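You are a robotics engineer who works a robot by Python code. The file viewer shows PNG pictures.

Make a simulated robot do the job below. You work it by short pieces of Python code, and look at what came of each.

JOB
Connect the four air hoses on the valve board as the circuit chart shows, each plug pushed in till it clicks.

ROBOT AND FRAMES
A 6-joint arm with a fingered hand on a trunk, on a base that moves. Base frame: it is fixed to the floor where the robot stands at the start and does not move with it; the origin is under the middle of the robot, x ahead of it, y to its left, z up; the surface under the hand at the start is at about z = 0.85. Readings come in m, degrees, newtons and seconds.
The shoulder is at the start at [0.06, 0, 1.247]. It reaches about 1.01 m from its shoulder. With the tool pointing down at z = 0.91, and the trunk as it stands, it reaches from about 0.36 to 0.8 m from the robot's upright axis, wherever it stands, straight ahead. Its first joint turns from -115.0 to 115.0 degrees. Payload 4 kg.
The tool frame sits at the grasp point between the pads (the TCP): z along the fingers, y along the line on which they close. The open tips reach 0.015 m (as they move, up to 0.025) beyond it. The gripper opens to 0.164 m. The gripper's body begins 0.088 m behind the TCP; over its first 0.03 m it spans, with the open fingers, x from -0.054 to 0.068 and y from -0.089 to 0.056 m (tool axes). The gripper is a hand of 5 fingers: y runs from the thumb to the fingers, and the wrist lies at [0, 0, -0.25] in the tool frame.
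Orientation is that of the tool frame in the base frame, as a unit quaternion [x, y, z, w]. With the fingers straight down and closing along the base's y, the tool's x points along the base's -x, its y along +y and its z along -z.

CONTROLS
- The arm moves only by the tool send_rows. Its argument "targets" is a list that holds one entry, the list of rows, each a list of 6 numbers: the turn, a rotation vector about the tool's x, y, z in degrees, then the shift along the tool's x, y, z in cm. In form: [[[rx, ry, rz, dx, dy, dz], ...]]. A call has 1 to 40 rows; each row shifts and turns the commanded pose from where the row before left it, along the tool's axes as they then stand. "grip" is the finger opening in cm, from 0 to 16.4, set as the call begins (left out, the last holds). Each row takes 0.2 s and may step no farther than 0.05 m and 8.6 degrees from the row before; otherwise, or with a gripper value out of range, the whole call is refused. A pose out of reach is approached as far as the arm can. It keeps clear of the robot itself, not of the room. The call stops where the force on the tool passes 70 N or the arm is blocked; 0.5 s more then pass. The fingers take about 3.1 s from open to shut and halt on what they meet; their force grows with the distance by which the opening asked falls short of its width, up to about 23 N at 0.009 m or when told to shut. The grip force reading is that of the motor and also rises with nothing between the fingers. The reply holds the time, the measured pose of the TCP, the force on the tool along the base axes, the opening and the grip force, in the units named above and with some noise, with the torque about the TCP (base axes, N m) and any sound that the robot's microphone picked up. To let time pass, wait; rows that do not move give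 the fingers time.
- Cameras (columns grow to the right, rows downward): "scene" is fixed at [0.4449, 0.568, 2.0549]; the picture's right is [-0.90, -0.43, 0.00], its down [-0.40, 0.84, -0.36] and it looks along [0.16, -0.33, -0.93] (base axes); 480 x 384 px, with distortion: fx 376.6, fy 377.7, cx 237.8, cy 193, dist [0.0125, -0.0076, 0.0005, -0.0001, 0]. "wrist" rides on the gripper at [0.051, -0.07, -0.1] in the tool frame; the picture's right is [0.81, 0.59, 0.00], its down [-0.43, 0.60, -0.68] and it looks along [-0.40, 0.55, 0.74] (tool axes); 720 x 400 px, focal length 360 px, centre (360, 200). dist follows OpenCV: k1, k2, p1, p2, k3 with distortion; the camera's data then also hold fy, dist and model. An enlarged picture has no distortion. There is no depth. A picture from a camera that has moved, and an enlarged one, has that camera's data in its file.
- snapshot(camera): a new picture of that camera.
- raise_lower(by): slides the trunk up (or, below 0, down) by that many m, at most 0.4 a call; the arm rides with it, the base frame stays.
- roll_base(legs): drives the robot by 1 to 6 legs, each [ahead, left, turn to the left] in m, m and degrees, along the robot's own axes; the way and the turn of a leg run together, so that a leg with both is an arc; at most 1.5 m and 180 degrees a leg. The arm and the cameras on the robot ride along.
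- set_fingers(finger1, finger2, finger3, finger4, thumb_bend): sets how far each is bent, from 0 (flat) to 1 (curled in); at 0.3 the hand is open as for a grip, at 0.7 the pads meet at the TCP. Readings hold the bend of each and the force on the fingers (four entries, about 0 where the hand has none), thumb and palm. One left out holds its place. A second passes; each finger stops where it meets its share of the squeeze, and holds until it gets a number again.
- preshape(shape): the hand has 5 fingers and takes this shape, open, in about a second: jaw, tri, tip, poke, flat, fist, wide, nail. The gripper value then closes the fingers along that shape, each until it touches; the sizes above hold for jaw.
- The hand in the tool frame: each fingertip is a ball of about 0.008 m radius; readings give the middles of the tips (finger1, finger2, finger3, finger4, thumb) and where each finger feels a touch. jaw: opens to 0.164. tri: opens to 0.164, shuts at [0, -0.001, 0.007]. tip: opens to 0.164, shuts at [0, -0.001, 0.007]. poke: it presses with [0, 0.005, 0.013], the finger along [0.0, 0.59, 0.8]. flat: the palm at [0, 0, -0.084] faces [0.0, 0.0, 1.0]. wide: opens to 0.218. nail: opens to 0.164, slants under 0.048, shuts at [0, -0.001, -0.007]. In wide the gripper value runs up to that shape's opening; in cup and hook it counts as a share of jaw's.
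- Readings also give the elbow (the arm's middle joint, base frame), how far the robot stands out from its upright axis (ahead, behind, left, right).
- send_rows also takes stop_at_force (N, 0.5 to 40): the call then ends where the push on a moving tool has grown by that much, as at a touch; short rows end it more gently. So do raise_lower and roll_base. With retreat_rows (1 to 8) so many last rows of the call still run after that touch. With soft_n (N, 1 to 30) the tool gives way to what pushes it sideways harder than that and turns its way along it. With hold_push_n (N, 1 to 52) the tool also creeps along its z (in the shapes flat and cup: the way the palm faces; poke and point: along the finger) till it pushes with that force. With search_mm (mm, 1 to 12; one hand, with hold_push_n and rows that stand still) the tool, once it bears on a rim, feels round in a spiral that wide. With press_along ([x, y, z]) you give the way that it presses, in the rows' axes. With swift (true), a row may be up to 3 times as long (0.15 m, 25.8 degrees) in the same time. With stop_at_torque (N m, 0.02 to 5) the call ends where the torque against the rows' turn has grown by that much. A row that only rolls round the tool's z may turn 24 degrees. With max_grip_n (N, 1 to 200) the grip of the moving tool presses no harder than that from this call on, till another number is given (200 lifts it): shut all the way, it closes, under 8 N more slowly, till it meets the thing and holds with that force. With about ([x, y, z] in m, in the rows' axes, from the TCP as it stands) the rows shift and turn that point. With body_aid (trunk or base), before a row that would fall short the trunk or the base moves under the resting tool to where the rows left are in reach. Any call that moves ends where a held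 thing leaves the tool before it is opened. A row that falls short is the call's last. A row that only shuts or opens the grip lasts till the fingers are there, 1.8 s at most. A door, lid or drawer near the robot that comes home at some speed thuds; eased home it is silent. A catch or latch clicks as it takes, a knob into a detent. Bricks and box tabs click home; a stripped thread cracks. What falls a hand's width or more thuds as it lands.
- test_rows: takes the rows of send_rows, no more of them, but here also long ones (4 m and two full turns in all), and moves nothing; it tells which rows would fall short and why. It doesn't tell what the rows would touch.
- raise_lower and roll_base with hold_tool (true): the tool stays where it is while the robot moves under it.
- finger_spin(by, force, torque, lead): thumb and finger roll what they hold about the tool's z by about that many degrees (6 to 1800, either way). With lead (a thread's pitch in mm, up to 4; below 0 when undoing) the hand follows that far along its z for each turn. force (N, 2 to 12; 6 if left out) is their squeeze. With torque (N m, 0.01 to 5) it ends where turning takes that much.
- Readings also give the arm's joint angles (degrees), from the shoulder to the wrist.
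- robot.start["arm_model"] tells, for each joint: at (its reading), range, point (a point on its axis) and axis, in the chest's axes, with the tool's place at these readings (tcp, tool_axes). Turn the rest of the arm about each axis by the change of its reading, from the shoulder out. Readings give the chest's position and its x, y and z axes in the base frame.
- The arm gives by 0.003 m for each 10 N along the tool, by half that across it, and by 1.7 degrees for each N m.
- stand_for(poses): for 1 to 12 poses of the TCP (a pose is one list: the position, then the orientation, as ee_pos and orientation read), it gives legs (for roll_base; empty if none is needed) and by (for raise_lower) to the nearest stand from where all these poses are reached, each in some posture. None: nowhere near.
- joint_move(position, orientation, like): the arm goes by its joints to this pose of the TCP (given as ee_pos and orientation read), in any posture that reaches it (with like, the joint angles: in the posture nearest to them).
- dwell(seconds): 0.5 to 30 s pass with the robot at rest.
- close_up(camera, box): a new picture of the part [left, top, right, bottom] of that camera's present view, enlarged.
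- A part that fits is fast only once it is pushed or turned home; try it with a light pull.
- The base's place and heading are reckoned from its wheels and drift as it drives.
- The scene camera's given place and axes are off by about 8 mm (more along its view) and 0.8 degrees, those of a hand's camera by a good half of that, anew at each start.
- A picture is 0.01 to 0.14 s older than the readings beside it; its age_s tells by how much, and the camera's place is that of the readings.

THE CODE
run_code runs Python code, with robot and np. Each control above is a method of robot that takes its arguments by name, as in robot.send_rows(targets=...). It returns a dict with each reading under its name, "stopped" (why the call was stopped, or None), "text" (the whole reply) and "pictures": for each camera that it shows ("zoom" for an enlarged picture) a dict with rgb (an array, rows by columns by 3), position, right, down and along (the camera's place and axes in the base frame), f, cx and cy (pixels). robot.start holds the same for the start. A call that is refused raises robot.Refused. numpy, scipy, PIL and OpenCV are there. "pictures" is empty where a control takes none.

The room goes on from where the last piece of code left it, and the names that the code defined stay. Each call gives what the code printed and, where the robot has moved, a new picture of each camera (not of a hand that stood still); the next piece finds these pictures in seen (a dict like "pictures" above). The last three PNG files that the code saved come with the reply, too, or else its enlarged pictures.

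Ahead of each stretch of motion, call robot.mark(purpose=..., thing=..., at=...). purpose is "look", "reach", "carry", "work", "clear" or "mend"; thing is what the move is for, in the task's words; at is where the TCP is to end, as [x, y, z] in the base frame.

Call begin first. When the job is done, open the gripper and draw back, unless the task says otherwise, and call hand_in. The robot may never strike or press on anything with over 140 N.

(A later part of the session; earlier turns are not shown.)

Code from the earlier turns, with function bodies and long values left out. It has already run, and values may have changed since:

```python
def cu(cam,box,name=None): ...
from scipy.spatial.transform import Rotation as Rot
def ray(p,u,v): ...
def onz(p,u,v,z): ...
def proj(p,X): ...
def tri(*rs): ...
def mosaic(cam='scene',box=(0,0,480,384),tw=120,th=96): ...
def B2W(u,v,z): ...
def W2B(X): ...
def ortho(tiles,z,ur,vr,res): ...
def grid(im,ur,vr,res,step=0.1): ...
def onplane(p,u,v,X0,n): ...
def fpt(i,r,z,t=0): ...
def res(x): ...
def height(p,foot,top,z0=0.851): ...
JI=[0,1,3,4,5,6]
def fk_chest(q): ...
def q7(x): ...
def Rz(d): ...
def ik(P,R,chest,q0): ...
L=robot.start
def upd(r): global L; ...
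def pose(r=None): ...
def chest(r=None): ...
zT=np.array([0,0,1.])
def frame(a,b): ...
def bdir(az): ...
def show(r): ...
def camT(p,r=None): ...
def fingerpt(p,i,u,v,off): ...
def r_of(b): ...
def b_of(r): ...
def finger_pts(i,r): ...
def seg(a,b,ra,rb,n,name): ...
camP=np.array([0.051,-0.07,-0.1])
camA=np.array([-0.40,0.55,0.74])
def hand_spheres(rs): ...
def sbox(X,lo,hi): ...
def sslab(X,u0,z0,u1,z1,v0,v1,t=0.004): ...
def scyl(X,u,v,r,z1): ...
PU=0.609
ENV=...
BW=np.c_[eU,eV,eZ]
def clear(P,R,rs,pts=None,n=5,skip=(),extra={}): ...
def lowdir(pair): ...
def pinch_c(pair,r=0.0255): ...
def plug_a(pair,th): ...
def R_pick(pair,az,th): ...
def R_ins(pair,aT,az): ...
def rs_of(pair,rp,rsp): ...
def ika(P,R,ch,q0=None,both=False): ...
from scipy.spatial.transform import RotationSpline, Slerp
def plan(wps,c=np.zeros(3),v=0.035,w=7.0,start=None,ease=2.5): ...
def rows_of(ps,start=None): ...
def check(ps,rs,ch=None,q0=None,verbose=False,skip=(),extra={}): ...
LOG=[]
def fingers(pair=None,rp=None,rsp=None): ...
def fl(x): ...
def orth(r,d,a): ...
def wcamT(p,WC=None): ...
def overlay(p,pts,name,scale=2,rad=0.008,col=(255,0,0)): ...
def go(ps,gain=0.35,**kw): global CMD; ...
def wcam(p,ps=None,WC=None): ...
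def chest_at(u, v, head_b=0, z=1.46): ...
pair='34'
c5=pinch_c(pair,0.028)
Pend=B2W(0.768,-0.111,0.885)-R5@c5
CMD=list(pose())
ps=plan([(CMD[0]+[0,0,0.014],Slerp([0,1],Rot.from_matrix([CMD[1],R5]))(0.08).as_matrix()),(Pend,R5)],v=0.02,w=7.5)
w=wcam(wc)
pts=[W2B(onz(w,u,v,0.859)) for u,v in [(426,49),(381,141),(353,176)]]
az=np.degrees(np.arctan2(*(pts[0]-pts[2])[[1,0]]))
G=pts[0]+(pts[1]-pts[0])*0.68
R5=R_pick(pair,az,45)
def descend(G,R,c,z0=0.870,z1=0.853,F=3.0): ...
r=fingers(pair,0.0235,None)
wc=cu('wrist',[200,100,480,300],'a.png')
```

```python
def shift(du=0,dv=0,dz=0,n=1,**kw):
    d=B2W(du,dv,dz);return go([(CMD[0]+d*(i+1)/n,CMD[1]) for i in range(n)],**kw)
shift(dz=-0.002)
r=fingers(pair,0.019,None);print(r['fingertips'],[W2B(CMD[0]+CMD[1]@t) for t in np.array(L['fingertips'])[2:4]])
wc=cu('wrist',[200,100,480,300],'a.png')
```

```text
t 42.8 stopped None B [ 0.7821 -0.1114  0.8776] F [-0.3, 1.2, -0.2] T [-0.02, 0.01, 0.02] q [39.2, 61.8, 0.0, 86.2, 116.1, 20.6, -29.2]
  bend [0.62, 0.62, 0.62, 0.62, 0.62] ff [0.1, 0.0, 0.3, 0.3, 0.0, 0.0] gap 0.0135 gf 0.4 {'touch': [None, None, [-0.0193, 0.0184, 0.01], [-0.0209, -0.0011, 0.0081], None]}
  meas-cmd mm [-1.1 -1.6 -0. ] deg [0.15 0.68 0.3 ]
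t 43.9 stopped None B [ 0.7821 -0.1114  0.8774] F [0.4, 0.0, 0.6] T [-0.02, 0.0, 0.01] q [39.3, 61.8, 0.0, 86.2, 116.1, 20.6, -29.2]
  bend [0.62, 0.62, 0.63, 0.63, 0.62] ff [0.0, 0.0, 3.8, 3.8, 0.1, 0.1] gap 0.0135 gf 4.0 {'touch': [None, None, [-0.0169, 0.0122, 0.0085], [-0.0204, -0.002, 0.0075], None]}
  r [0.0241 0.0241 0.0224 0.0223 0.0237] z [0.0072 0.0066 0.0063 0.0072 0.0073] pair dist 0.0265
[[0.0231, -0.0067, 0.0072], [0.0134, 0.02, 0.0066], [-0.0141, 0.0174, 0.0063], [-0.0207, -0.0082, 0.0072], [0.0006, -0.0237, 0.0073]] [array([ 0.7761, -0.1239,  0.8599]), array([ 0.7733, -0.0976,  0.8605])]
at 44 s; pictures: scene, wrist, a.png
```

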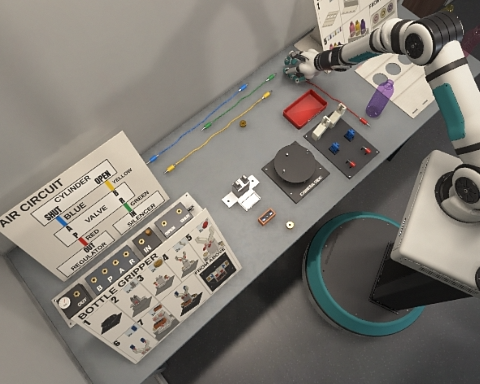

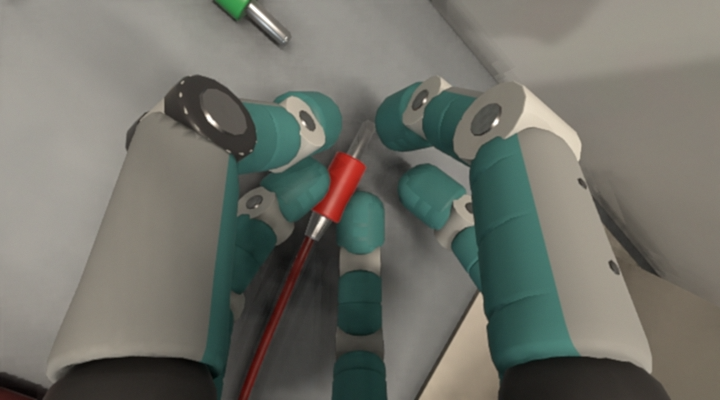

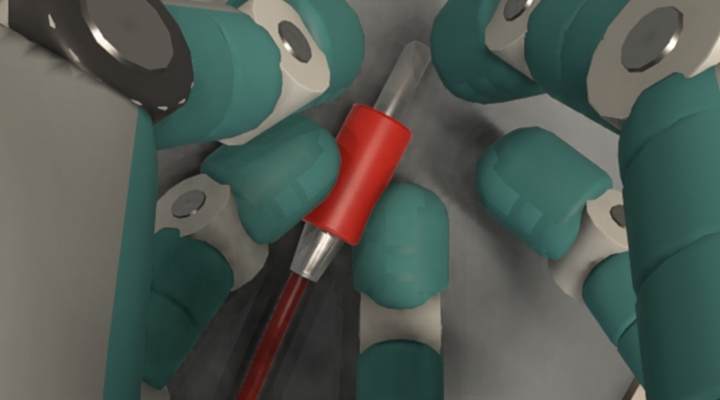

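```python
r=shift(dz=-0.005,n=4,stop_at_force=9)
print(r['fingertips'],[W2B(CMD[0]+CMD[1]@t) for t in np.array(L['fingertips'])[2:4]])
wc=cu('wrist',[200,100,480,300],'a.png')
```

```text
t 45.2 stopped None B [ 0.782  -0.11    0.8727] F [-1.5, 1.3, 5.8] T [0.03, 0.02, -0.01] q [39.2, 62.5, 0.0, 85.7, 116.3, 20.5, -29.4]
  bend [0.62, 0.62, 0.65, 0.65, 0.62] ff [0.0, 0.0, 4.0, 3.9, 0.0, 0.0] gap 0.0135 gf 4.1 {'touch': [None, None, [-0.0135, 0.0143, 0.009], [-0.0177, -0.0032, 0.0085], None]}
  meas-cmd mm [-0.8  0.3  0.1] deg [0.02 0.22 0.15]
[[0.0231, -0.0067, 0.0072], [0.0134, 0.02, 0.0066], [-0.0088, 0.0162, 0.0069], [-0.0162, -0.0073, 0.0072], [0.0006, -0.0237, 0.0073]] [array([ 0.7804, -0.1236,  0.8583]), array([ 0.7765, -0.0993,  0.8583])]
at 45 s; pictures: scene, wrist, a.png
```

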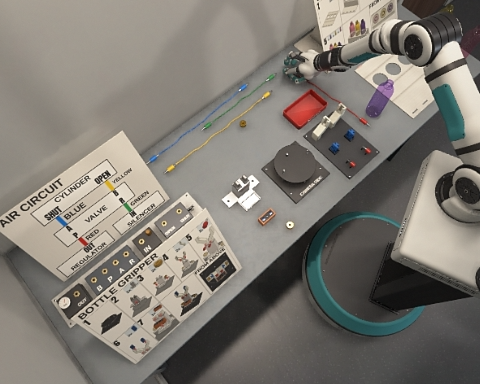

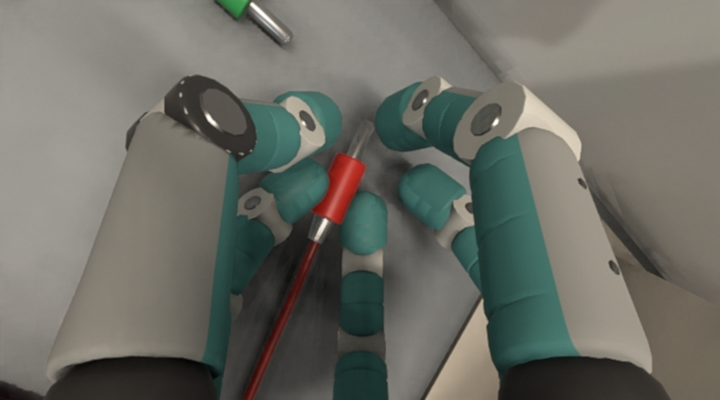

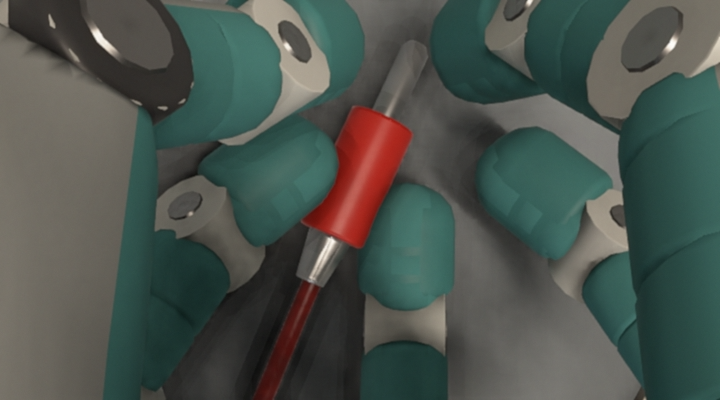

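```python
c=pinch_c(pair,0.018);X0=W2B(CMD[0]+CMD[1]@c);print(X0)
ps=plan([(B2W(X0[0]-0.002,X0[1],0.88),CMD[1]),(B2W(X0[0]-0.02,X0[1]-0.003,0.95),CMD[1])],c,v=0.015)
robot.mark(purpose='carry',thing='red hose',at=fl(ps[-1][0]))
r=go(ps);print(r['fingertips'])
wc=cu('wrist',[200,100,480,300],'a.png')
sb=cu('scene',[275,40,385,140],'b.png')
```

```text
[ 0.7774 -0.1113  0.8574]
t 47.4 stopped None B [ 0.7617 -0.1138  0.9633] F [-0.2, 0.0, 0.2] T [-0.02, -0.02, 0.01] q [40.1, 48.8, 0.0, 95.7, 106.0, 19.8, -19.2]
  bend [0.62, 0.62, 0.6, 0.61, 0.62] ff [0.0, 0.1, 3.4, 3.6, 0.0, 0.1] gap 0.0135 gf 3.9 {'touch': [None, None, [-0.0201, 0.0144, 0.0115], [-0.0237, 0.0015, 0.0098], None]}
  meas-cmd mm [-1.1 -0.5 -1.9] deg [0.01 0.32 0.15]
[[0.0231, -0.0067, 0.0072], [0.0134, 0.02, 0.0066], [-0.0173, 0.0195, 0.0092], [-0.0251, -0.0037, 0.0076], [0.0006, -0.0237, 0.0073]]
at 47 s; pictures: scene, wrist, a.png, b.png
```

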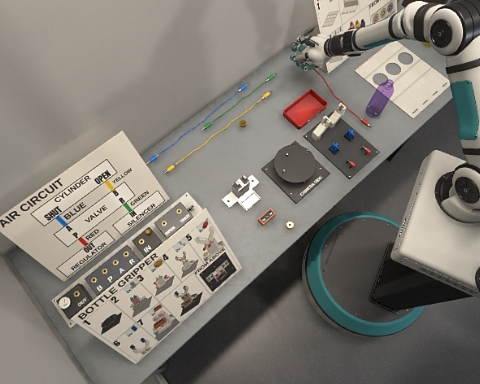

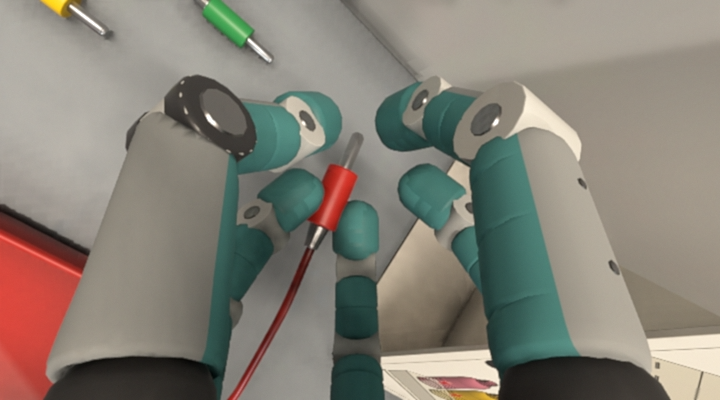

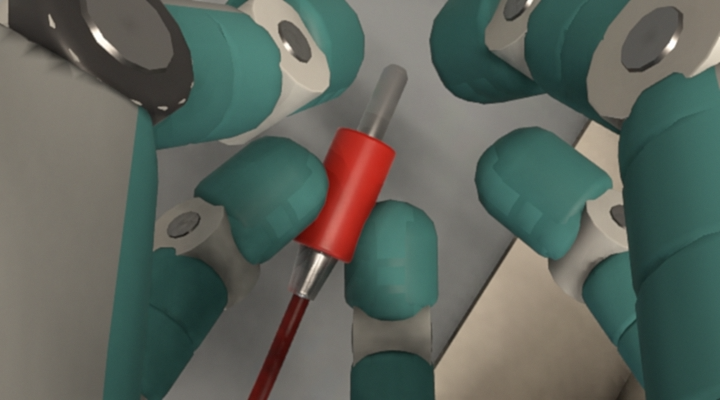

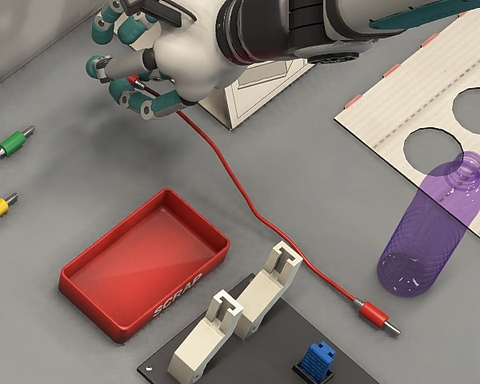

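```python
def ev(name,P,R,ch,rs,**kw):
    s=ika(P,R,ch,both=True)
    if s is None: print('   ',name,'OUT OF REACH');return
    print('   ',name,[np.round(x[JI]).astype(int).tolist() for x in s[0]],clear(P,R,rs,s[1],n=3,skip=('blocks','gauge','table'),**kw))
a45=plug_a('34',45);c=pinch_c('34',0.024);rs=rs_of('34',0.024,0.018)
for (bu,bv,z) in [(0.10,0.55,1.46),(0.12,0.65,1.46),(0.12,0.72,1.46)]:
    ch=chest_at(bu,bv,22.6,z);print(bu,bv,z)
    R=R_ins('34',a45,-90)
    ev('hang',B2W(0.6,0.75,1.3)-R@c,R,ch,rs)
    ev('OUT',B2W(PU,0.968,0.928)-R@c,R,ch,rs)
    Rv=R_ins('34',zT,-90);ev('OUTv',B2W(PU,0.968,0.915),Rv,ch,rs)
    R=R_pick('34',-90,45);ev('pick2',B2W(0.598,0.79,0.902)-R@c,R,ch,rs)
    R=R_ins('34',a45,-90);ev('P',B2W(PU,0.867,0.928)-R@c,R,ch,rs)
```

```text
0.1 0.55 1.46
    hang [[25, 23, 120, 58, 56, 153], [25, 23, 120, -122, -56, -27]] [(184, 'bsign', 'f2tip'), (192, 'rib1', 'f1prox'), (202, 'wall', 'cam')]
    OUT [[-1, 81, 84, 98, 41, 129], [-1, 81, 84, -82, -41, -51]] [(29, 'air', 'cam'), (42, 'rib2', 'f2prox'), (57, 'bsign', 'fore')]
    OUTv [[-18, 80, 68, 0, 32, -121], [-18, 80, 68, 180, -32, 59]] [(53, 'air', 'f5prox'), (64, 'lwall', 'wrist'), (66, 'bsign', 'wrist')]
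    pick2 [[-18, 89, 61, -35, 67, -96], [-18, 89, 61, 145, -67, 84]] [(40, 'bsign', 'fore'), (43, 'rib2', 'palm'), (56, 'cone', 'f1tip')]
    P [[10, 80, 90, 92, 44, 123], [10, 80, 90, -88, -44, -57]] [(29, 'air', 'cam'), (34, 'cone', 'cam'), (59, 'bsign', 'fore')]
0.12 0.65 1.46
    hang [[38, 23, 121, 50, 63, 148], [38, 23, 121, -130, -63, -32]] [(184, 'bsign', 'f2tip'), (192, 'rib1', 'f1prox'), (202, 'wall', 'cam')]
    OUT [[10, 79, 94, 95, 44, 119], [10, 79, 94, -85, -44, -61]] [(29, 'air', 'cam'), (42, 'rib2', 'f2prox'), (60, 'bsign', 'wrist')]
    OUTv [[-12, 72, 87, 0, 20, -128], [-12, 72, 87, 180, -20, 52]] [(53, 'air', 'f5prox'), (64, 'lwall', 'wrist'), (66, 'bsign', 'wrist')]
    pick2 [[-11, 82, 81, -45, 56, -89], [-11, 82, 81, 135, -56, 91]] [(43, 'rib2', 'palm'), (46, 'bsign', 'fore'), (56, 'cone', 'f1tip')]
    P [[23, 78, 96, 84, 45, 116], [23, 78, 96, -96, -45, -64]] [(29, 'air', 'cam'), (34, 'cone', 'cam'), (60, 'bsign', 'wrist')]
0.12 0.72 1.46
    hang [[46, 25, 117, 44, 67, 146], [46, 25, 117, -136, -67, -34]] [(184, 'bsign', 'f2tip'), (192, 'rib1', 'f1prox'), (202, 'wall', 'cam')]
    OUT [[19, 78, 96, 88, 45, 117], [19, 78, 96, -92, -45, -63]] [(29, 'air', 'cam'), (42, 'rib2', 'f2prox'), (60, 'bsign', 'wrist')]
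    OUTv [[-5, 70, 95, 0, 15, -134], [-5, 70, 95, 180, -15, 46]] [(53, 'air', 'f5prox'), (64, 'lwall', 'wrist'), (66, 'bsign', 'wrist')]
    pick2 [[-4, 80, 88, -54, 51, -86], [-4, 80, 88, 126, -51, 94]] [(43, 'rib2', 'palm'), (48, 'bsign', 'fore'), (56, 'cone', 'f1tip')]
    P [[32, 79, 95, 74, 46, 117], [32, 79, 95, -106, -46, -63]] [(29, 'air', 'cam'), (34, 'cone', 'cam'), (60, 'bsign', 'wrist')]
at 47 s; pictures: none, as the robot has not moved
```

```python
RI=R_ins('34',a45,-90)
print(np.degrees(Rot.from_matrix(CMD[1].T@RI).as_rotvec()))
def mid(Ra,Rb,t): return Slerp([0,1],Rot.from_matrix([Ra,Rb]))(t).as_matrix()
ps=plan([(B2W(0.66,-0.14,1.08),mid(CMD[1],RI,0.25)),(B2W(0.58,-0.15,1.22),RI)],c,v=0.03,w=6.5)
check(ps,rs,verbose=True)
```

```text
[-19.5618 -60.9326 108.1112]
0 [ 0.7573 -0.1154  0.972 ] [ 40.  48.   0.  96. 104.  19. -15.] [(28, 'sign3', 'f2prox'), (82, 'scrap', 'f4prox')]
1 [ 0.7459 -0.1197  0.9886] [41. 45.  0. 98. 94. 19. -4.] [(24, 'sign3', 'f2prox'), (99, 'scrap', 'f4mid')]
2 [ 0.73   -0.1257  1.0116] [ 41.  40.   0. 100.  80.  19.  14.] [(35, 'sign3', 'f2mid'), (111, 'jaws', 'f4prox')]
3 [ 0.714  -0.1317  1.0345] [ 42.  37.   0. 101.  65.  20.  32.] [(46, 'sign3', 'f2tip'), (112, 'jaws', 'f4prox')]
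4 [ 0.698  -0.1377  1.0574] [ 43.  33.   0. 102.  52.  23.  49.] [(61, 'sign3', 'f1tip'), (117, 'jaws', 'f4prox')]
5 [ 0.6829 -0.1434  1.0795] [ 44.  30.   0. 102.  42.  28.  64.] [(84, 'sign3', 'f1tip'), (129, 'jaws', 'f4prox')]
6 [ 0.6721 -0.1475  1.0961] [ 45.  29.   0. 101.  35.  33.  75.] [(101, 'sign3', 'f1tip'), (143, 'jaws', 'f4prox')]
7 [ 0.6641 -0.1507  1.1088] [46. 28.  0. 99. 31. 38. 84.] [(114, 'sign3', 'f1tip'), (155, 'jaws', 'f3mid')]
8 [ 0.6561 -0.1538  1.1212] [46. 28.  0. 96. 28. 44. 92.] [(127, 'sign3', 'f1tip'), (156, 'wall', 'cam')]
9 [ 0.6482 -0.1566  1.1331] [47. 28.  0. 94. 26. 49. 99.] [(140, 'sign3', 'f1tip'), (155, 'wall', 'cam')]
10 [ 0.6405 -0.1593  1.1446] [ 48.  28.   0.  92.  25.  55. 105.] [(152, 'sign3', 'f1tip'), (155, 'wall', 'cam')]
11 [ 0.6329 -0.1618  1.1555] [ 49.  28.   0.  89.  25.  60. 110.] [(157, 'wall', 'cam'), (164, 'sign3', 'f1tip')]
12 [ 0.6256 -0.164   1.1657] [ 50.  29.   0.  87.  25.  65. 115.] [(159, 'wall', 'cam'), (173, 'sign3', 'cam')]
13 [ 0.6186 -0.1659  1.1751] [ 51.  30.   0.  85.  25.  70. 120.] [(162, 'wall', 'cam'), (176, 'sign3', 'cam')]
14 [ 0.612  -0.1675  1.1836] [ 52.  31.   0.  82.  25.  74. 125.] [(166, 'wall', 'cam'), (179, 'sign3', 'cam')]
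15 [ 0.6057 -0.1688  1.1912] [ 52.  32.   0.  80.  26.  79. 130.] [(172, 'wall', 'cam'), (182, 'sign3', 'cam')]
16 [ 0.6    -0.1698  1.1977] [ 53.  33.   0.  79.  27.  83. 135.] [(178, 'wall', 'cam'), (185, 'sign3', 'cam')]
17 [ 0.5947 -0.1703  1.2031] [ 54.  34.   0.  77.  29.  86. 139.] [(185, 'wall', 'cam'), (188, 'sign3', 'cam')]
18 [ 0.59   -0.1705  1.2073] [ 55.  35.   0.  76.  30.  89. 144.] [(192, 'sign3', 'cam'), (193, 'wall', 'cam')]
19 [ 0.586  -0.1703  1.2101] [ 56.  36.   0.  75.  32.  92. 149.] [(195, 'sign3', 'cam'), (202, 'wall', 'cam')]
20 [ 0.5827 -0.1697  1.2114] [ 57.  37.   0.  74.  34.  95. 153.] [(197, 'sign3', 'cam'), (203, 'bottle', 'f2tip')]
21 [ 0.5807 -0.1691  1.2115] [ 57.  38.   0.  74.  35.  96. 157.] [(199, 'sign3', 'cam'), (203, 'bottle', 'f2tip')]
22 [ 0.58   -0.1687  1.2112] [ 58.  38.   0.  73.  36.  97. 158.] [(200, 'sign3', 'cam'), (202, 'bottle', 'f1mid')]
23 rows; qmin [ 40.  28.  73.  25.  19. -19.] qmax [ 58.  49. 102. 106.  97. 158.] maxstep [ 1.  4.  2. 15.  5. 18.] end [ 58.  38.  73.  36.  97. 158.] LIMIT!
    [(24, 'sign3', 'f2prox', 1), (82, 'scrap', 'f4prox', 0), (95, 'table', 'f3tip', 0), (102, 'wall', 'f1tip', 0), (106, 'jaws', 'palm', 0)]
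at 47 s; pictures: none, as the robot has not moved
```

```python
Rh=mid(CMD[1],RI,0.55);print('plug dir',(Rh@a45)@BW)
ps=plan([(B2W(0.66,-0.135,1.08),mid(CMD[1],RI,0.2)),(B2W(0.56,-0.15,1.22),Rh)],c,v=0.028,w=6.5)
check(ps,rs)
robot.mark(purpose='carry',thing='red hose',at=fl(ps[-1][0]+[0,0,0.2]))
r=go(ps);print(r['fingertips'])
sb=cu('scene',[275,20,425,140],'b.png')
if not r['stopped']:
    r=upd(robot.raise_lower(by=0.2));show(r);print(r['fingertips'],r['trunk travel left (down, up)'],r['chest position'])
    CMD=[CMD[0]+[0,0,0.2],CMD[1]];print(pose()[0]-CMD[0])
wc=cu('wrist',[200,100,480,300],'a.png')
sc=cu('scene',[290,0,465,140],'c.png')
```

```text
plug dir [ 0.6459 -0.2589 -0.7182]
15 rows; qmin [ 40.  18.  93.  24.  18. -19.] qmax [ 52.  49. 104. 106.  69. 114.] maxstep [ 1.  4.  2. 13.  6. 16.] end [ 52.  18.  93.  24.  69. 114.] 
    [(25, 'sign3', 'f2prox', 1), (82, 'scrap', 'f4prox', 0), (95, 'table', 'f3tip', 0), (102, 'wall', 'f1tip', 0), (106, 'jaws', 'palm', 0)]
t 50.9 stopped stopped in row 15: the held thing left the tool; the commanded pose is now the measured one B [ 0.5791 -0.1618  1.2177] F [0.0, 0.3, -0.2] T [0.0, 0.04, -0.01] q [51.8, 18.4, 0.0, 94.3, 24.1, 66.8, 111.9]
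  bend [0.62, 0.62, 0.63, 0.64, 0.62] ff [0.1, 0.0, 0.0, 0.1, 0.0, 0.1] gap 0.0136 gf 0.1 {'heard': 'thud'}
  meas-cmd mm [-0.1  2.6  0.9] deg [ 0.04 -0.24 -0.01]
  >> heard: thud
[[0.0231, -0.0067, 0.0072], [0.0134, 0.02, 0.0066], [-0.0175, 0.0153, 0.0063], [-0.0196, -0.0065, 0.0066], [0.0006, -0.0237, 0.0073]]
at 52 s; pictures: scene, wrist, b.png, a.png, c.png
```

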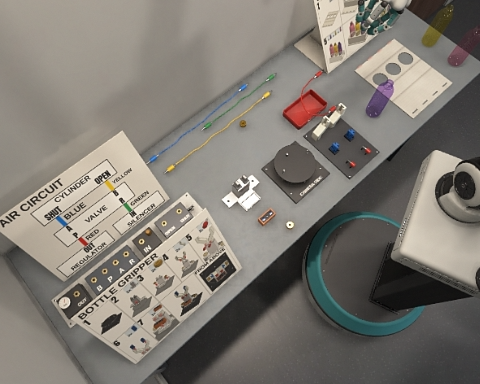

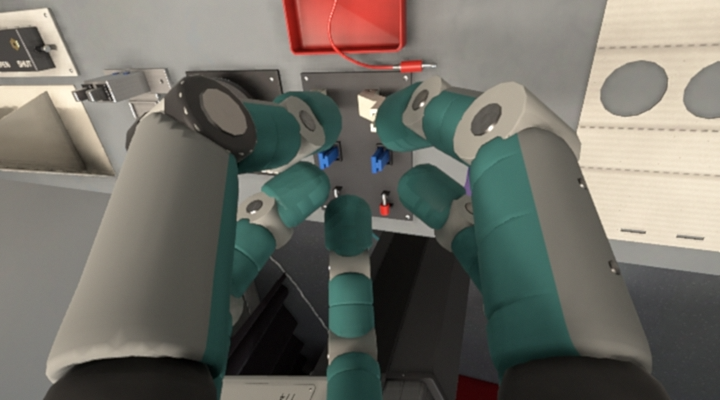

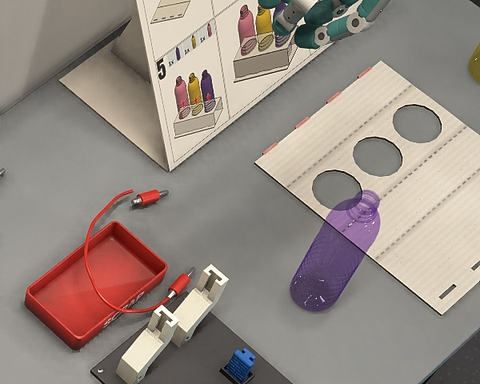

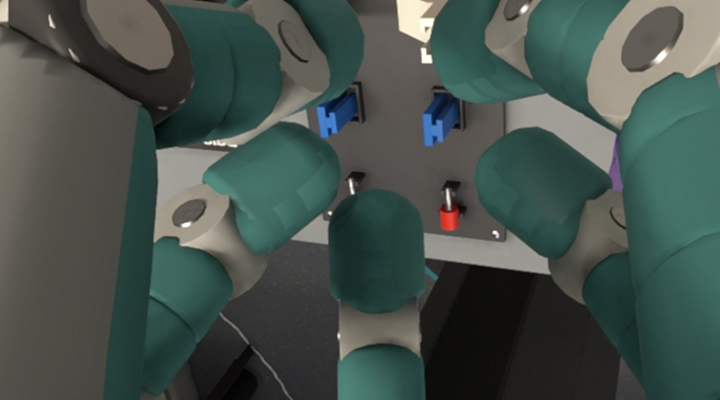

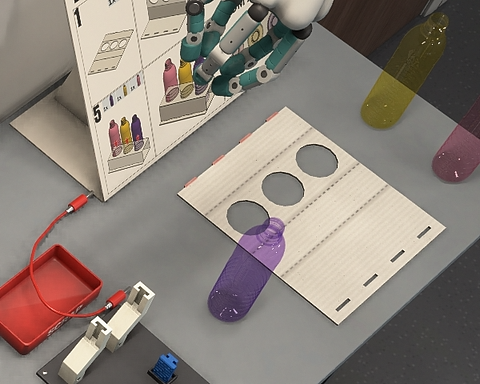

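```python
import time
robot.mark(purpose='mend',thing='red hose',at=fl(CMD[0]))
r=upd(robot.preshape(shape='poke'));print(r['text'])
t=np.array(r['fingertips']);print(np.hypot(t[:,0],t[:,1]))
sb=cu('scene',[275,60,355,130],'b.png')
sc=cu('scene',[345,0,425,64],'c.png')
```

```text
t: 53.1
ee_pos: [0.472, -0.3722, 1.2177]
orientation: [0.734, -0.652, 0.054, -0.184]
ft_force: [0.3, 0.3, 0.5]
ft_torque: [0.01, 0.03, 0.05]
finger_gap: 0.0001
grasp_force: 0.1
shape: poke
bend: [0.75, 0.75, 0.76, 0.76, 0.83]
finger forces: [0.0, 0.0, 0.0, 0.1, 0.1, 0.0]
fingertips: [[0.0232, -0.0068, -0.028], [0.0135, 0.0195, -0.0279], [-0.0144, 0.0204, -0.0314], [-0.0239, -0.0079, -0.0311], [-0.0002, 0.0022, 0.0062]]
joint angles: [51.8, 18.4, 0.0, 94.3, 24.1, 66.7, 111.8]
elbow: [0.1484, -0.1176, 1.5693]
trunk travel left (down, up): [-0.775, 0.215]
robot x, y, heading: [0.0004, -0.0024, -0.1]
stands out: [0.533, 0.308, 0.308, 0.481]
chest position: [0.0005, -0.0002, 1.247]
chest axes: [[1.0, 0.0, -0.0008], [0.0, 1.0, 0.0005], [0.0008, -0.0005, 1.0]]
[0.0242 0.0237 0.025  0.0252 0.0022]
at 53 s; pictures: scene, wrist, b.png, c.png
```

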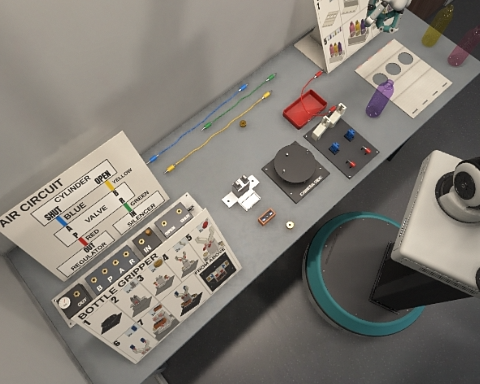

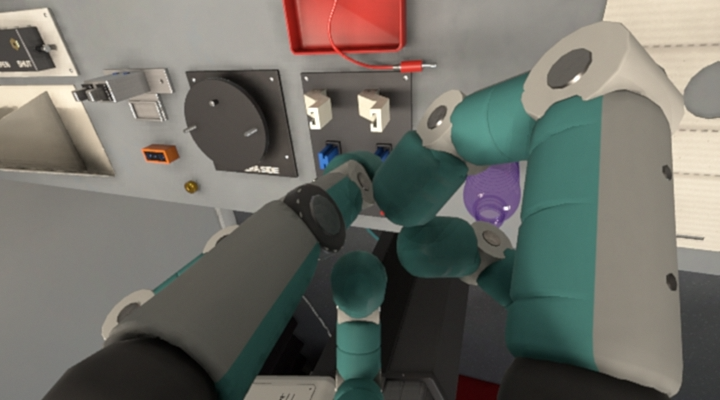

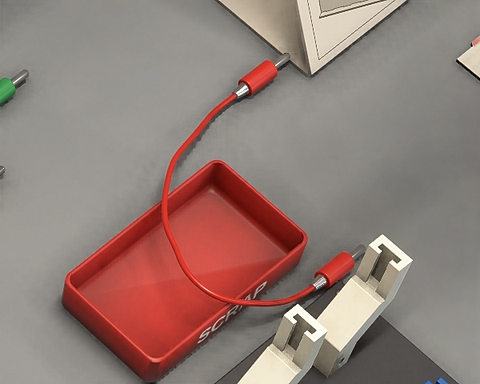

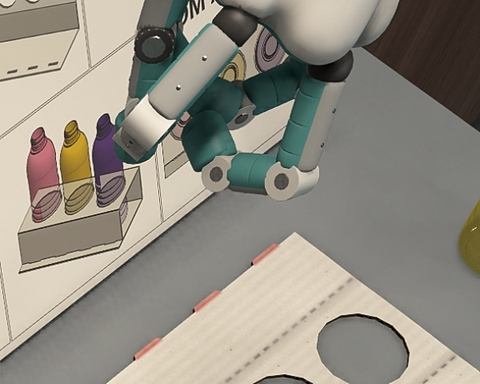

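```python
wt=wcamT(seen['wrist'])
for nm,i,u,v in [('f1 PIP',0,570,68),('f1 DIP',0,439,118),('f2 DIP',1,491,238)]: print(nm,fingerpt(wt,i,u,v,0.010),fingerpt(wt,i,u,v,0.009))
s1=cu('scene',[303,64,333,88],'a.png')
pts=[W2B(onz(sb,u,v,0.858)) for u,v in [(288,58),(271,70),(247,85),(234,97)]];print(pts,np.degrees(np.arctan2(*(pts[0]-pts[3])[[1,0]])))
print('plug2',[W2B(onz(sb,u,v,0.858)) for u,v in [(363,248),(314,286)]])
print('tray',[W2B(onz(sb,u,v,0.877)) for u,v in [(218,158),(310,236),(155,367),(60,280)]])
w=wcam(seen['wrist'],pose())
print('hose apex',tri(ray(w,331,25),ray(sb,185,265)))
```

```text
f1 PIP [ 0.0699 -0.045 ] [ 0.0699 -0.0437]
f1 DIP [ 0.0449 -0.0255] [ 0.0443 -0.0236]
f2 DIP [ 0.0414 -0.0232] [ 0.0424 -0.0221]
[array([ 0.6984, -0.2066,  0.858 ]), array([ 0.6992, -0.1901,  0.858 ]), array([ 0.7015, -0.1681,  0.858 ]), array([ 0.7004, -0.1538,  0.858 ])] -92.21202405520457
plug2 [array([ 0.5546, -0.129 ,  0.858 ]), array([ 0.556 , -0.0819,  0.858 ])]
tray [array([ 0.6643, -0.0956,  0.877 ]), array([ 0.5791, -0.0963,  0.877 ]), array([0.5769, 0.0533, 0.877 ]), array([0.6661, 0.053 , 0.877 ])]
hose apex (array([ 0.56  , -0.2451,  0.8896]), [0.0034, 0.0034])
at 53 s; pictures: a.png
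```

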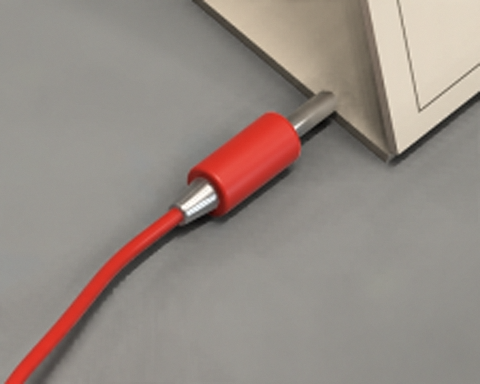

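```python
def finger_pts(i,r):
    if r is None: return [fpt(i,0.048,-0.087),fpt(i,0.071,-0.043),fpt(i,0.044,-0.022),fpt(i,0.024,-0.030)]
    rs=[0.008,0.024,0.035,0.09]
    pip=(np.interp(r,rs,[0.046,0.057,0.062,0.075]),np.interp(r,rs,[-0.037,-0.039,-0.040,-0.045]))
    dip=(np.interp(r,rs,[0.022,0.039,0.049,0.0864]),np.interp(r,rs,[-0.010,-0.010,-0.011,-0.012]))
    return [fpt(i,0.048,-0.087),fpt(i,*pip),fpt(i,*dip),fpt(i,r,0.007)]
def hand_spheres(rs):
    S=[]
    for i,r in enumerate(rs):
        b,p,d,t=finger_pts(i,r);n='f%d'%(i+1);k=0.001 if i==4 else 0
        S+=seg(b,p,0.011+k,0.011+k,5,n+'prox')+seg(p,d,0.011+k,0.0095+k,4,n+'mid')+seg(d,t,0.0095+k,0.0088,4,n+'tip')
    for a in np.radians(np.arange(0,360,36)): S.append((np.array([0.038*np.sin(a),0.038*np.cos(a),-0.104]),0.02,'palm'))
    S+=seg(np.array([0,0,-0.125]),np.array([0,0,-0.17]),0.042,0.04,3,'neck')+seg(np.array([0,0,-0.19]),np.array([0,0,-0.25]),0.048,0.058,4,'wrist')
    S+=seg(camP-camA*0.008,camP-camA*0.018,0.014,0.014,2,'cam')+seg(camP-camA*0.018,np.array([0.024,-0.032,-0.14]),0.011,0.011,4,'cambr')
    return np.array([s[0] for s in S]),np.array([s[1] for s in S]),[s[2] for s in S]
ENV['scrap']=lambda X:sbox(X,[0.583,-0.092,0.85],[0.661,0.05,0.873])-0.005
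# opposed pinch: low pair drawn back, pusher on the upper side
OPP={'34':(4,1,0),'12':(4,2,3),'23':(0,3,4),'t4':(0,2,1)}
def opp_c(pair,r=0.016): return -lowdir(pair)*r*0.309+zT*0.007
def opp_rs(pair,rp,rm,rl=None):
    rs=[rl]*5;a,b,m=OPP[pair];rs[a]=rp;rs[b]=rp;rs[m]=rm;return rs
for pr in ('34','12'):
  for az,th in [(-92,30),(-105,30),(-115,30),(-105,25)]:
    R=R_pick(pr,az,th);P=B2W(0.7003,-0.171,0.8595)-R@opp_c(pr)
    s=ika(P,R,chest(),both=True)
    print(pr,az,th,[np.round(x[JI]).astype(int).tolist() for x in s[0]],clear(P,R,opp_rs(pr,0.019,0.029),s[1],n=4))
```

```text
34 -92 30 [[28, 68, 67, -41, 50, -137], [28, 68, 67, 139, -50, 43]] [(-16, 'scrap', 'f3prox'), (1, 'table', 'f2tip'), (2, 'sign3', 'f1mid'), (101, 'parts', 'f3prox')]
34 -105 30 [[28, 73, 57, -35, 60, -132], [28, 73, 57, 145, -60, 48]] [(1, 'table', 'f2tip'), (3, 'scrap', 'f3prox'), (3, 'sign3', 'cam'), (92, 'wall', 'wrist')]
34 -115 30 [[29, 78, 47, -31, 68, -128], [29, 78, 47, 149, -68, 52]] [(-4, 'sign3', 'cam'), (1, 'table', 'f2tip'), (19, 'scrap', 'f3prox'), (71, 'wall', 'wrist')]
34 -105 25 [[30, 71, 59, -30, 57, -136], [30, 71, 59, 150, -57, 44]] [(-6, 'sign3', 'cam'), (1, 'table', 'f2tip'), (4, 'scrap', 'f3prox'), (97, 'wall', 'wrist')]
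12 -92 30 [[28, 68, 67, -41, 50, 7], [28, 68, 67, 139, -50, -173]] [(-16, 'scrap', 'f1prox'), (1, 'table', 'f3tip'), (2, 'sign3', 'f4mid'), (51, 'jaws', 'cam')]
12 -105 30 [[28, 73, 57, -35, 60, 12], [28, 73, 57, 145, -60, -168]] [(1, 'table', 'f3tip'), (3, 'scrap', 'f1prox'), (3, 'sign3', 'f4mid'), (74, 'jaws', 'cam')]
12 -115 30 [[29, 78, 47, -31, 68, 16], [29, 78, 47, 149, -68, -164]] [(1, 'table', 'f3tip'), (5, 'sign3', 'f4mid'), (19, 'scrap', 'f1prox'), (71, 'wall', 'wrist')]
12 -105 25 [[30, 71, 59, -30, 57, 8], [30, 71, 59, 150, -57, -172]] [(1, 'sign3', 'f4mid'), (1, 'table', 'f3tip'), (4, 'scrap', 'f1prox'), (72, 'jaws', 'cam')]
at 53 s; pictures: none, as the robot has not moved
```

```python
NAMES=['finger1','finger2','finger3','finger4','thumb_bend']
def setr(rs):
    r=upd(robot.set_fingers(**{NAMES[i]:float(b_of(x)) for i,x in enumerate(rs) if x is not None}));LOG.append(r);show(r);tipinfo();return r
def tipinfo():
    t=np.array(L['fingertips']);print('  r',np.round(np.hypot(t[:,0],t[:,1])*1000,1),'az',np.round(np.degrees(np.arctan2(t[:,0],t[:,1]))),'z',t[:,2]*1000)
CMD=list(pose())
pair='12';th=30
Rg=R_pick(pair,-104,th);c=opp_c(pair,0.019);G=np.array([0.7003,-0.1705,0.8595])
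ps=plan([(B2W(0.68,-0.11,1.02),mid(CMD[1],Rg,0.8)),(B2W(*G)-Rg[:,2]*0.04,Rg)],c)
check(ps,opp_rs(pair,0.019,0.029))
robot.mark(purpose='mend',thing='red hose plug',at=fl(B2W(*G)-Rg@c))
setr(opp_rs(pair,0.0195,0.030))
```

```text
25 rows; qmin [ 26.  18.  53. -34.  62.  11.] qmax [ 52.  69.  94.  24.  91. 112.] maxstep [1. 3. 4. 3. 4. 5.] end [ 26.  69.  59. -34.  62.  11.] LIMIT!
    [(24, 'scrap', 'f1prox', 24), (24, 'sign3', 'f4prox', 24), (35, 'table', 'f3tip', 24), (69, 'wall', 'wrist', 16), (77, 'jaws', 'cam', 24)]
t 54.4 stopped None B [ 0.5789 -0.162   1.2177] F [1.0, -0.9, -0.5] T [-0.01, -0.01, 0.06] q [51.8, 18.4, 0.0, 94.3, 24.1, 66.7, 111.8]
  bend [0.75, 0.75, 0.81, 0.79, 0.32] ff [0.1, 0.0, 0.1, 0.0, 0.0, 0.0] gap 0.0428 gf 0.1 {}
  r [26.5 27.6  9.6 11.7 33.7] az [ 109.   36.  -27. -111.  180.] z [-30.8 -31.9 -26.  -24.4  13.9]
at 54 s; pictures: scene, wrist
```

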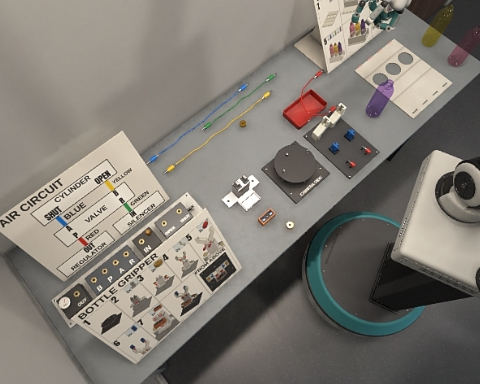

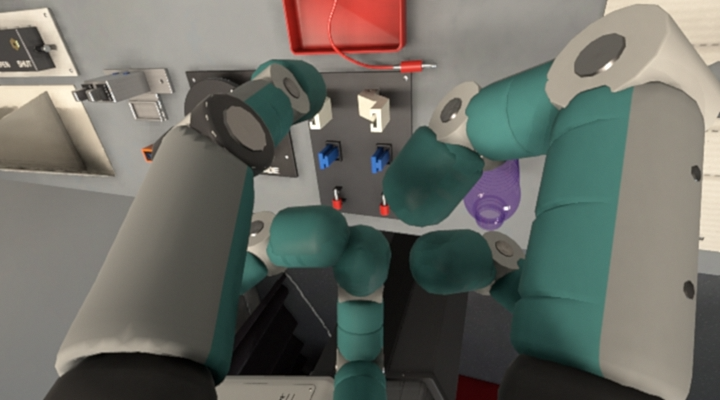

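```python
r=setr([None,None,0.06,0.06,0.04]);print(r['text'])
```

```text
t 55.7 stopped None B [ 0.5789 -0.162   1.2177] F [1.3, 1.1, 0.6] T [0.01, -0.05, -0.02] q [51.8, 18.4, 0.0, 94.3, 24.1, 66.7, 111.8]
  bend [0.75, 0.75, 0.61, 0.56, 0.39] ff [0.0, 0.0, 0.1, 0.0, 0.0, 0.0] gap 0.043 gf 0.1 {}
  r [26.5 27.6 33.4 40.9 42.6] az [ 109.   36.  -37. -109.  180.] z [-30.8 -31.9  -4.5  -2.4   8.2]
t: 55.7
ee_pos: [0.4721, -0.3722, 1.2177]
orientation: [0.734, -0.652, 0.054, -0.184]
ft_force: [1.3, 1.1, 0.6]
mean force: [0.2, 0.1, -0.09]
ft_torque: [0.01, -0.05, -0.02]
finger_gap: 0.043
grasp_force: 0.1
shape: fingers
bend: [0.75, 0.75, 0.61, 0.56, 0.39]
finger forces: [0.0, 0.0, 0.1, 0.0, 0.0, 0.0]
fingertips: [[0.0251, -0.0084, -0.0308], [0.0162, 0.0224, -0.0319], [-0.02, 0.0268, -0.0045], [-0.0387, -0.0133, -0.0024], [0.0001, -0.0426, 0.0082]]
joint angles: [51.8, 18.4, 0.0, 94.3, 24.1, 66.7, 111.8]
elbow: [0.1484, -0.1176, 1.5693]
trunk travel left (down, up): [-0.775, 0.215]
robot x, y, heading: [0.0004, -0.0024, -0.1]
stands out: [0.536, 0.308, 0.308, 0.481]
chest position: [0.0005, -0.0002, 1.247]
chest axes: [[1.0, 0.0, -0.0008], [0.0, 1.0, 0.0005], [0.0008, -0.0005, 1.0]]
at 56 s; pictures: scene, wrist
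```

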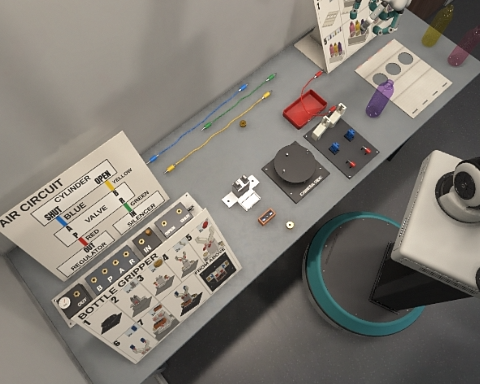

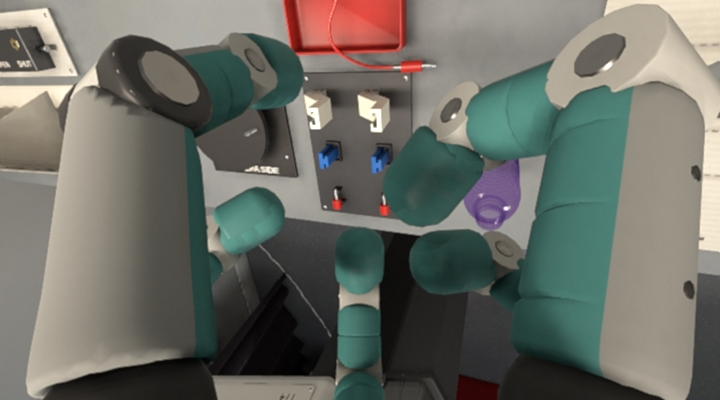

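```python
r=upd(robot.dwell(seconds=1.0));show(r);tipinfo()
```

```text
t 56.7 stopped None B [ 0.5789 -0.162   1.2177] F [-0.2, -1.3, -0.1] T [-0.01, -0.01, 0.01] q [51.8, 18.4, 0.0, 94.3, 24.1, 66.7, 111.8]
  bend [0.75, 0.75, 0.48, 0.47, 0.54] ff [0.1, 0.0, 0.1, 0.0, 0.0, 0.0] gap 0.0409 gf 0.2 {}
  r [26.5 27.6 54.1 56.5 41.1] az [ 109.   36.  -36. -109. -180.] z [-30.8 -31.9   4.4   4.8   5.5]
at 57 s; pictures: scene, wrist
```

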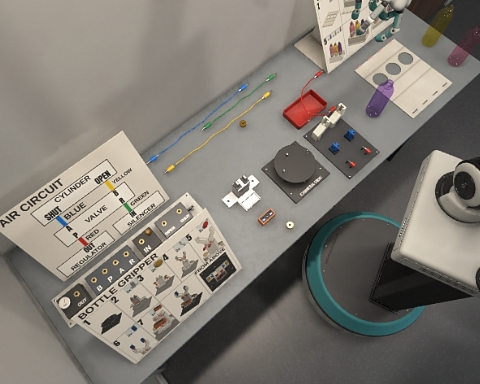

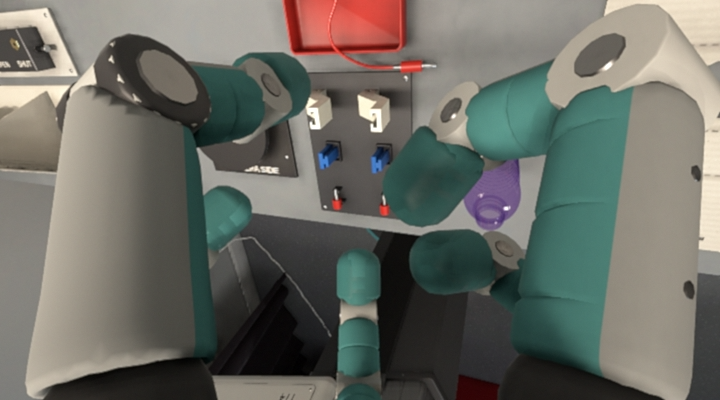

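```python
Rm=R_pick(pair,-125,12)
ps=plan([(B2W(0.66,-0.11,1.03),mid(CMD[1],R_pick(pair,-104,15),0.7)),(B2W(*G)-Rg[:,2]*0.04,Rg)],c)
q=check(ps,opp_rs(pair,0.03,0.04))
```

```text
25 rows; qmin [ 26.  18.  59. -34.  62.  11.] qmax [ 52.  69.  94.  24.  76. 112.] maxstep [2. 3. 2. 4. 2. 5.] end [ 26.  69.  59. -34.  62.  11.] 
    [(17, 'sign3', 'f4mid', 24), (24, 'scrap', 'f1prox', 24), (37, 'table', 'f3tip', 24), (77, 'jaws', 'cam', 24), (88, 'wall', 'wrist', 21)]
at 57 s; pictures: none, as the robot has not moved
```

```python
setr(opp_rs(pair,0.0195,0.030))
go(ps);tipinfo()
wc=cu('wrist',[200,40,520,240],'a.png')
sb=cu('scene',[290,40,350,100],'b.png')
```

```text
t 58.0 stopped None B [ 0.5789 -0.162   1.2177] F [0.3, 0.2, -0.3] T [0.0, 0.01, 0.02] q [51.8, 18.4, 0.0, 94.3, 24.1, 66.7, 111.8]
  bend [0.75, 0.75, 0.58, 0.59, 0.64] ff [0.0, 0.1, 0.1, 0.0, 0.0, 0.0] gap 0.0325 gf 0.0 {}
  r [26.5 27.6 32.5 31.3 19.8] az [ 109.   36.  -36. -108. -179.] z [-30.8 -31.9   9.6   7.3   6.9]
t 63.5 stopped None B [ 0.7092 -0.144   0.8955] F [-0.3, 0.1, 1.0] T [-0.02, 0.01, -0.02] q [26.4, 68.8, 0.0, 60.1, -34.1, 61.4, 11.5]
  bend [0.75, 0.75, 0.64, 0.59, 0.64] ff [0.0, 0.0, 0.1, 0.0, 0.0, 0.0] gap 0.0325 gf 0.1 {}
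  meas-cmd mm [ 2.  -1.2 -1.8] deg [-0.02 -0.1   0.27]
  r [26.5 27.6 19.7 30.4 19.8] az [ 109.   36.  -35. -107. -179.] z [-30.8 -31.9   6.6   7.7   6.9]
at 64 s; pictures: scene, wrist, a.png, b.png
```

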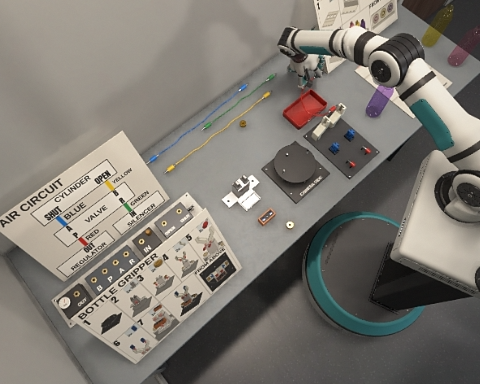

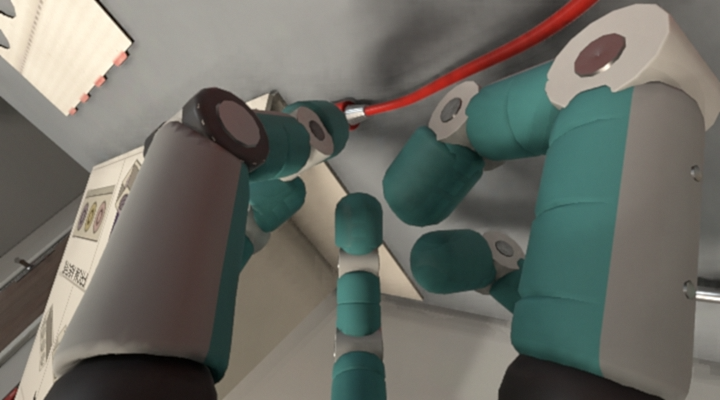

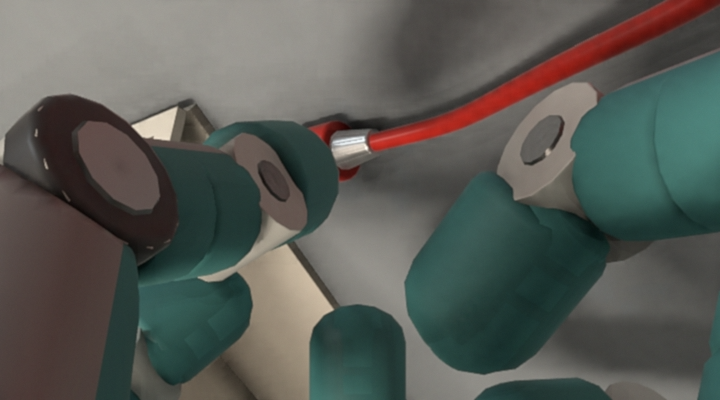

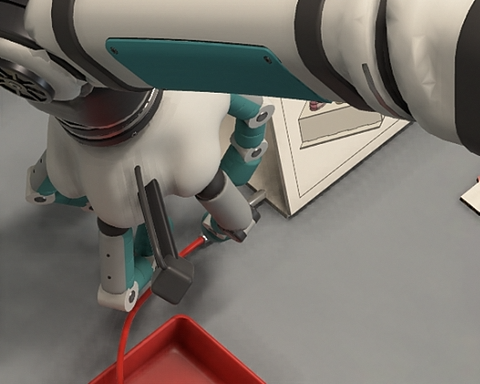

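```python
w=wcam(wc)
print('ferrule end',W2B(onz(w,372,142,0.8575)),'rear',W2B(onz(w,338,151,0.8575)),'tri',W2B(tri(ray(w,372,142),ray(sb,204,240))[0]))
print('sign corner',W2B(onz(w,192,100,0.853)),W2B(tri(ray(w,192,100),ray(sb,289,217))[0]))
print([W2B(onz(s1,u,v,0.8575)) for u,v in [(332,97),(284,130),(205,192),(178,215)]])
for hh in [(465,115),(560,68),(680,10)]: print([W2B(onz(w,*hh,z)) for z in (0.86,0.87,0.88)])
Pf=B2W(*G)-Rg@c
for i in (0,1): print([W2B(Pf+Rg@p) for p in finger_pts(i,None)[1:]])
print([W2B(Pf+Rg@p) for p in finger_pts(3,0.03)[1:]])
```

```text
ferrule end [ 0.6984 -0.1592  0.8575] rear [ 0.6984 -0.1699  0.8575] tri [ 0.6929 -0.1458  0.8719]
sign corner [ 0.6762 -0.2106  0.853 ] [ 0.6764 -0.2064  0.857 ]
[array([ 0.7003, -0.2094,  0.8575]), array([ 0.7013, -0.1933,  0.8575]), array([ 0.7013, -0.1653,  0.8575]), array([ 0.7009, -0.1554,  0.8575])]
[array([ 0.6969, -0.1322,  0.86  ]), array([ 0.6923, -0.1251,  0.87  ]), array([ 0.6878, -0.1179,  0.88  ])]
[array([ 0.6932, -0.1107,  0.86  ]), array([ 0.6889, -0.1055,  0.87  ]), array([ 0.6847, -0.1003,  0.88  ])]
[array([ 0.6898, -0.09  ,  0.86  ]), array([ 0.6859, -0.0866,  0.87  ]), array([ 0.6819, -0.0833,  0.88  ])]
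[array([ 0.6791, -0.0829,  0.8711]), array([ 0.6874, -0.1153,  0.8639]), array([ 0.6964, -0.1279,  0.8789])]
[array([ 0.7601, -0.1031,  0.8711]), array([ 0.7376, -0.1278,  0.8639]), array([ 0.7238, -0.1347,  0.8789])]
[array([ 0.6946, -0.1932,  0.9267]), array([ 0.6943, -0.1944,  0.894 ]), array([ 0.6952, -0.1908,  0.8716])]
at 64 s; pictures: none, as the robot has not moved
```

```python
Rg=R_pick(pair,-103,28);G=np.array([0.6993,-0.1725,0.8595])
print(clear(B2W(*G)-Rg@c,Rg,opp_rs(pair,0.0195,0.03)))
a=plan([(B2W(G[0],G[1]+0.002,0.872),Rg)],c,v=0.012,ease=0)
robot.mark(purpose='reach',thing='red hose plug',at=fl(B2W(*G)-Rg@c))
r=go(a+plan([(B2W(G[0],G[1],0.855),Rg)],c,v=0.002,ease=0,start=a[-1]),stop_at_force=2)
print([W2B(CMD[0]+CMD[1]@t) for t in np.array(L['fingertips'])])
wc=cu('wrist',[200,60,520,260],'a.png')
sb=cu('scene',[290,50,340,100],'b.png')
```

```text
[(0, 'scrap', 'f1prox'), (1, 'sign3', 'f4mid'), (1, 'table', 'f3tip'), (69, 'jaws', 'cam'), (99, 'wall', 'wrist')]
t 67.0 stopped stopped in row 12: the force on the tool changed by as much as was asked; the commanded pose now lies on the row's line, as far along as the tool got B [ 0.702  -0.1637  0.8629] F [0.6, -0.2, 1.2] T [0.0, -0.03, 0.01] q [28.8, 70.7, 0.0, 61.2, -34.2, 56.3, 10.2]
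  bend [0.75, 0.75, 0.64, 0.59, 0.64] ff [0.0, 0.0, 0.8, 0.1, 0.1, 0.1] gap 0.0325 gf 0.3 {'touch': [None, None, [-0.0071, 0.0182, 0.0155], None, None]}
  meas-cmd mm [ 0.8 -0.  -0.1] deg [-0.01 -0.41  0.21]
[array([ 0.6935, -0.1278,  0.8801]), array([ 0.7251, -0.1335,  0.8807]), array([ 0.7179, -0.1768,  0.8597]), array([ 0.6949, -0.1935,  0.8704]), array([ 0.6812, -0.1683,  0.8598])]
at 68 s; pictures: scene, wrist, a.png, b.png
```

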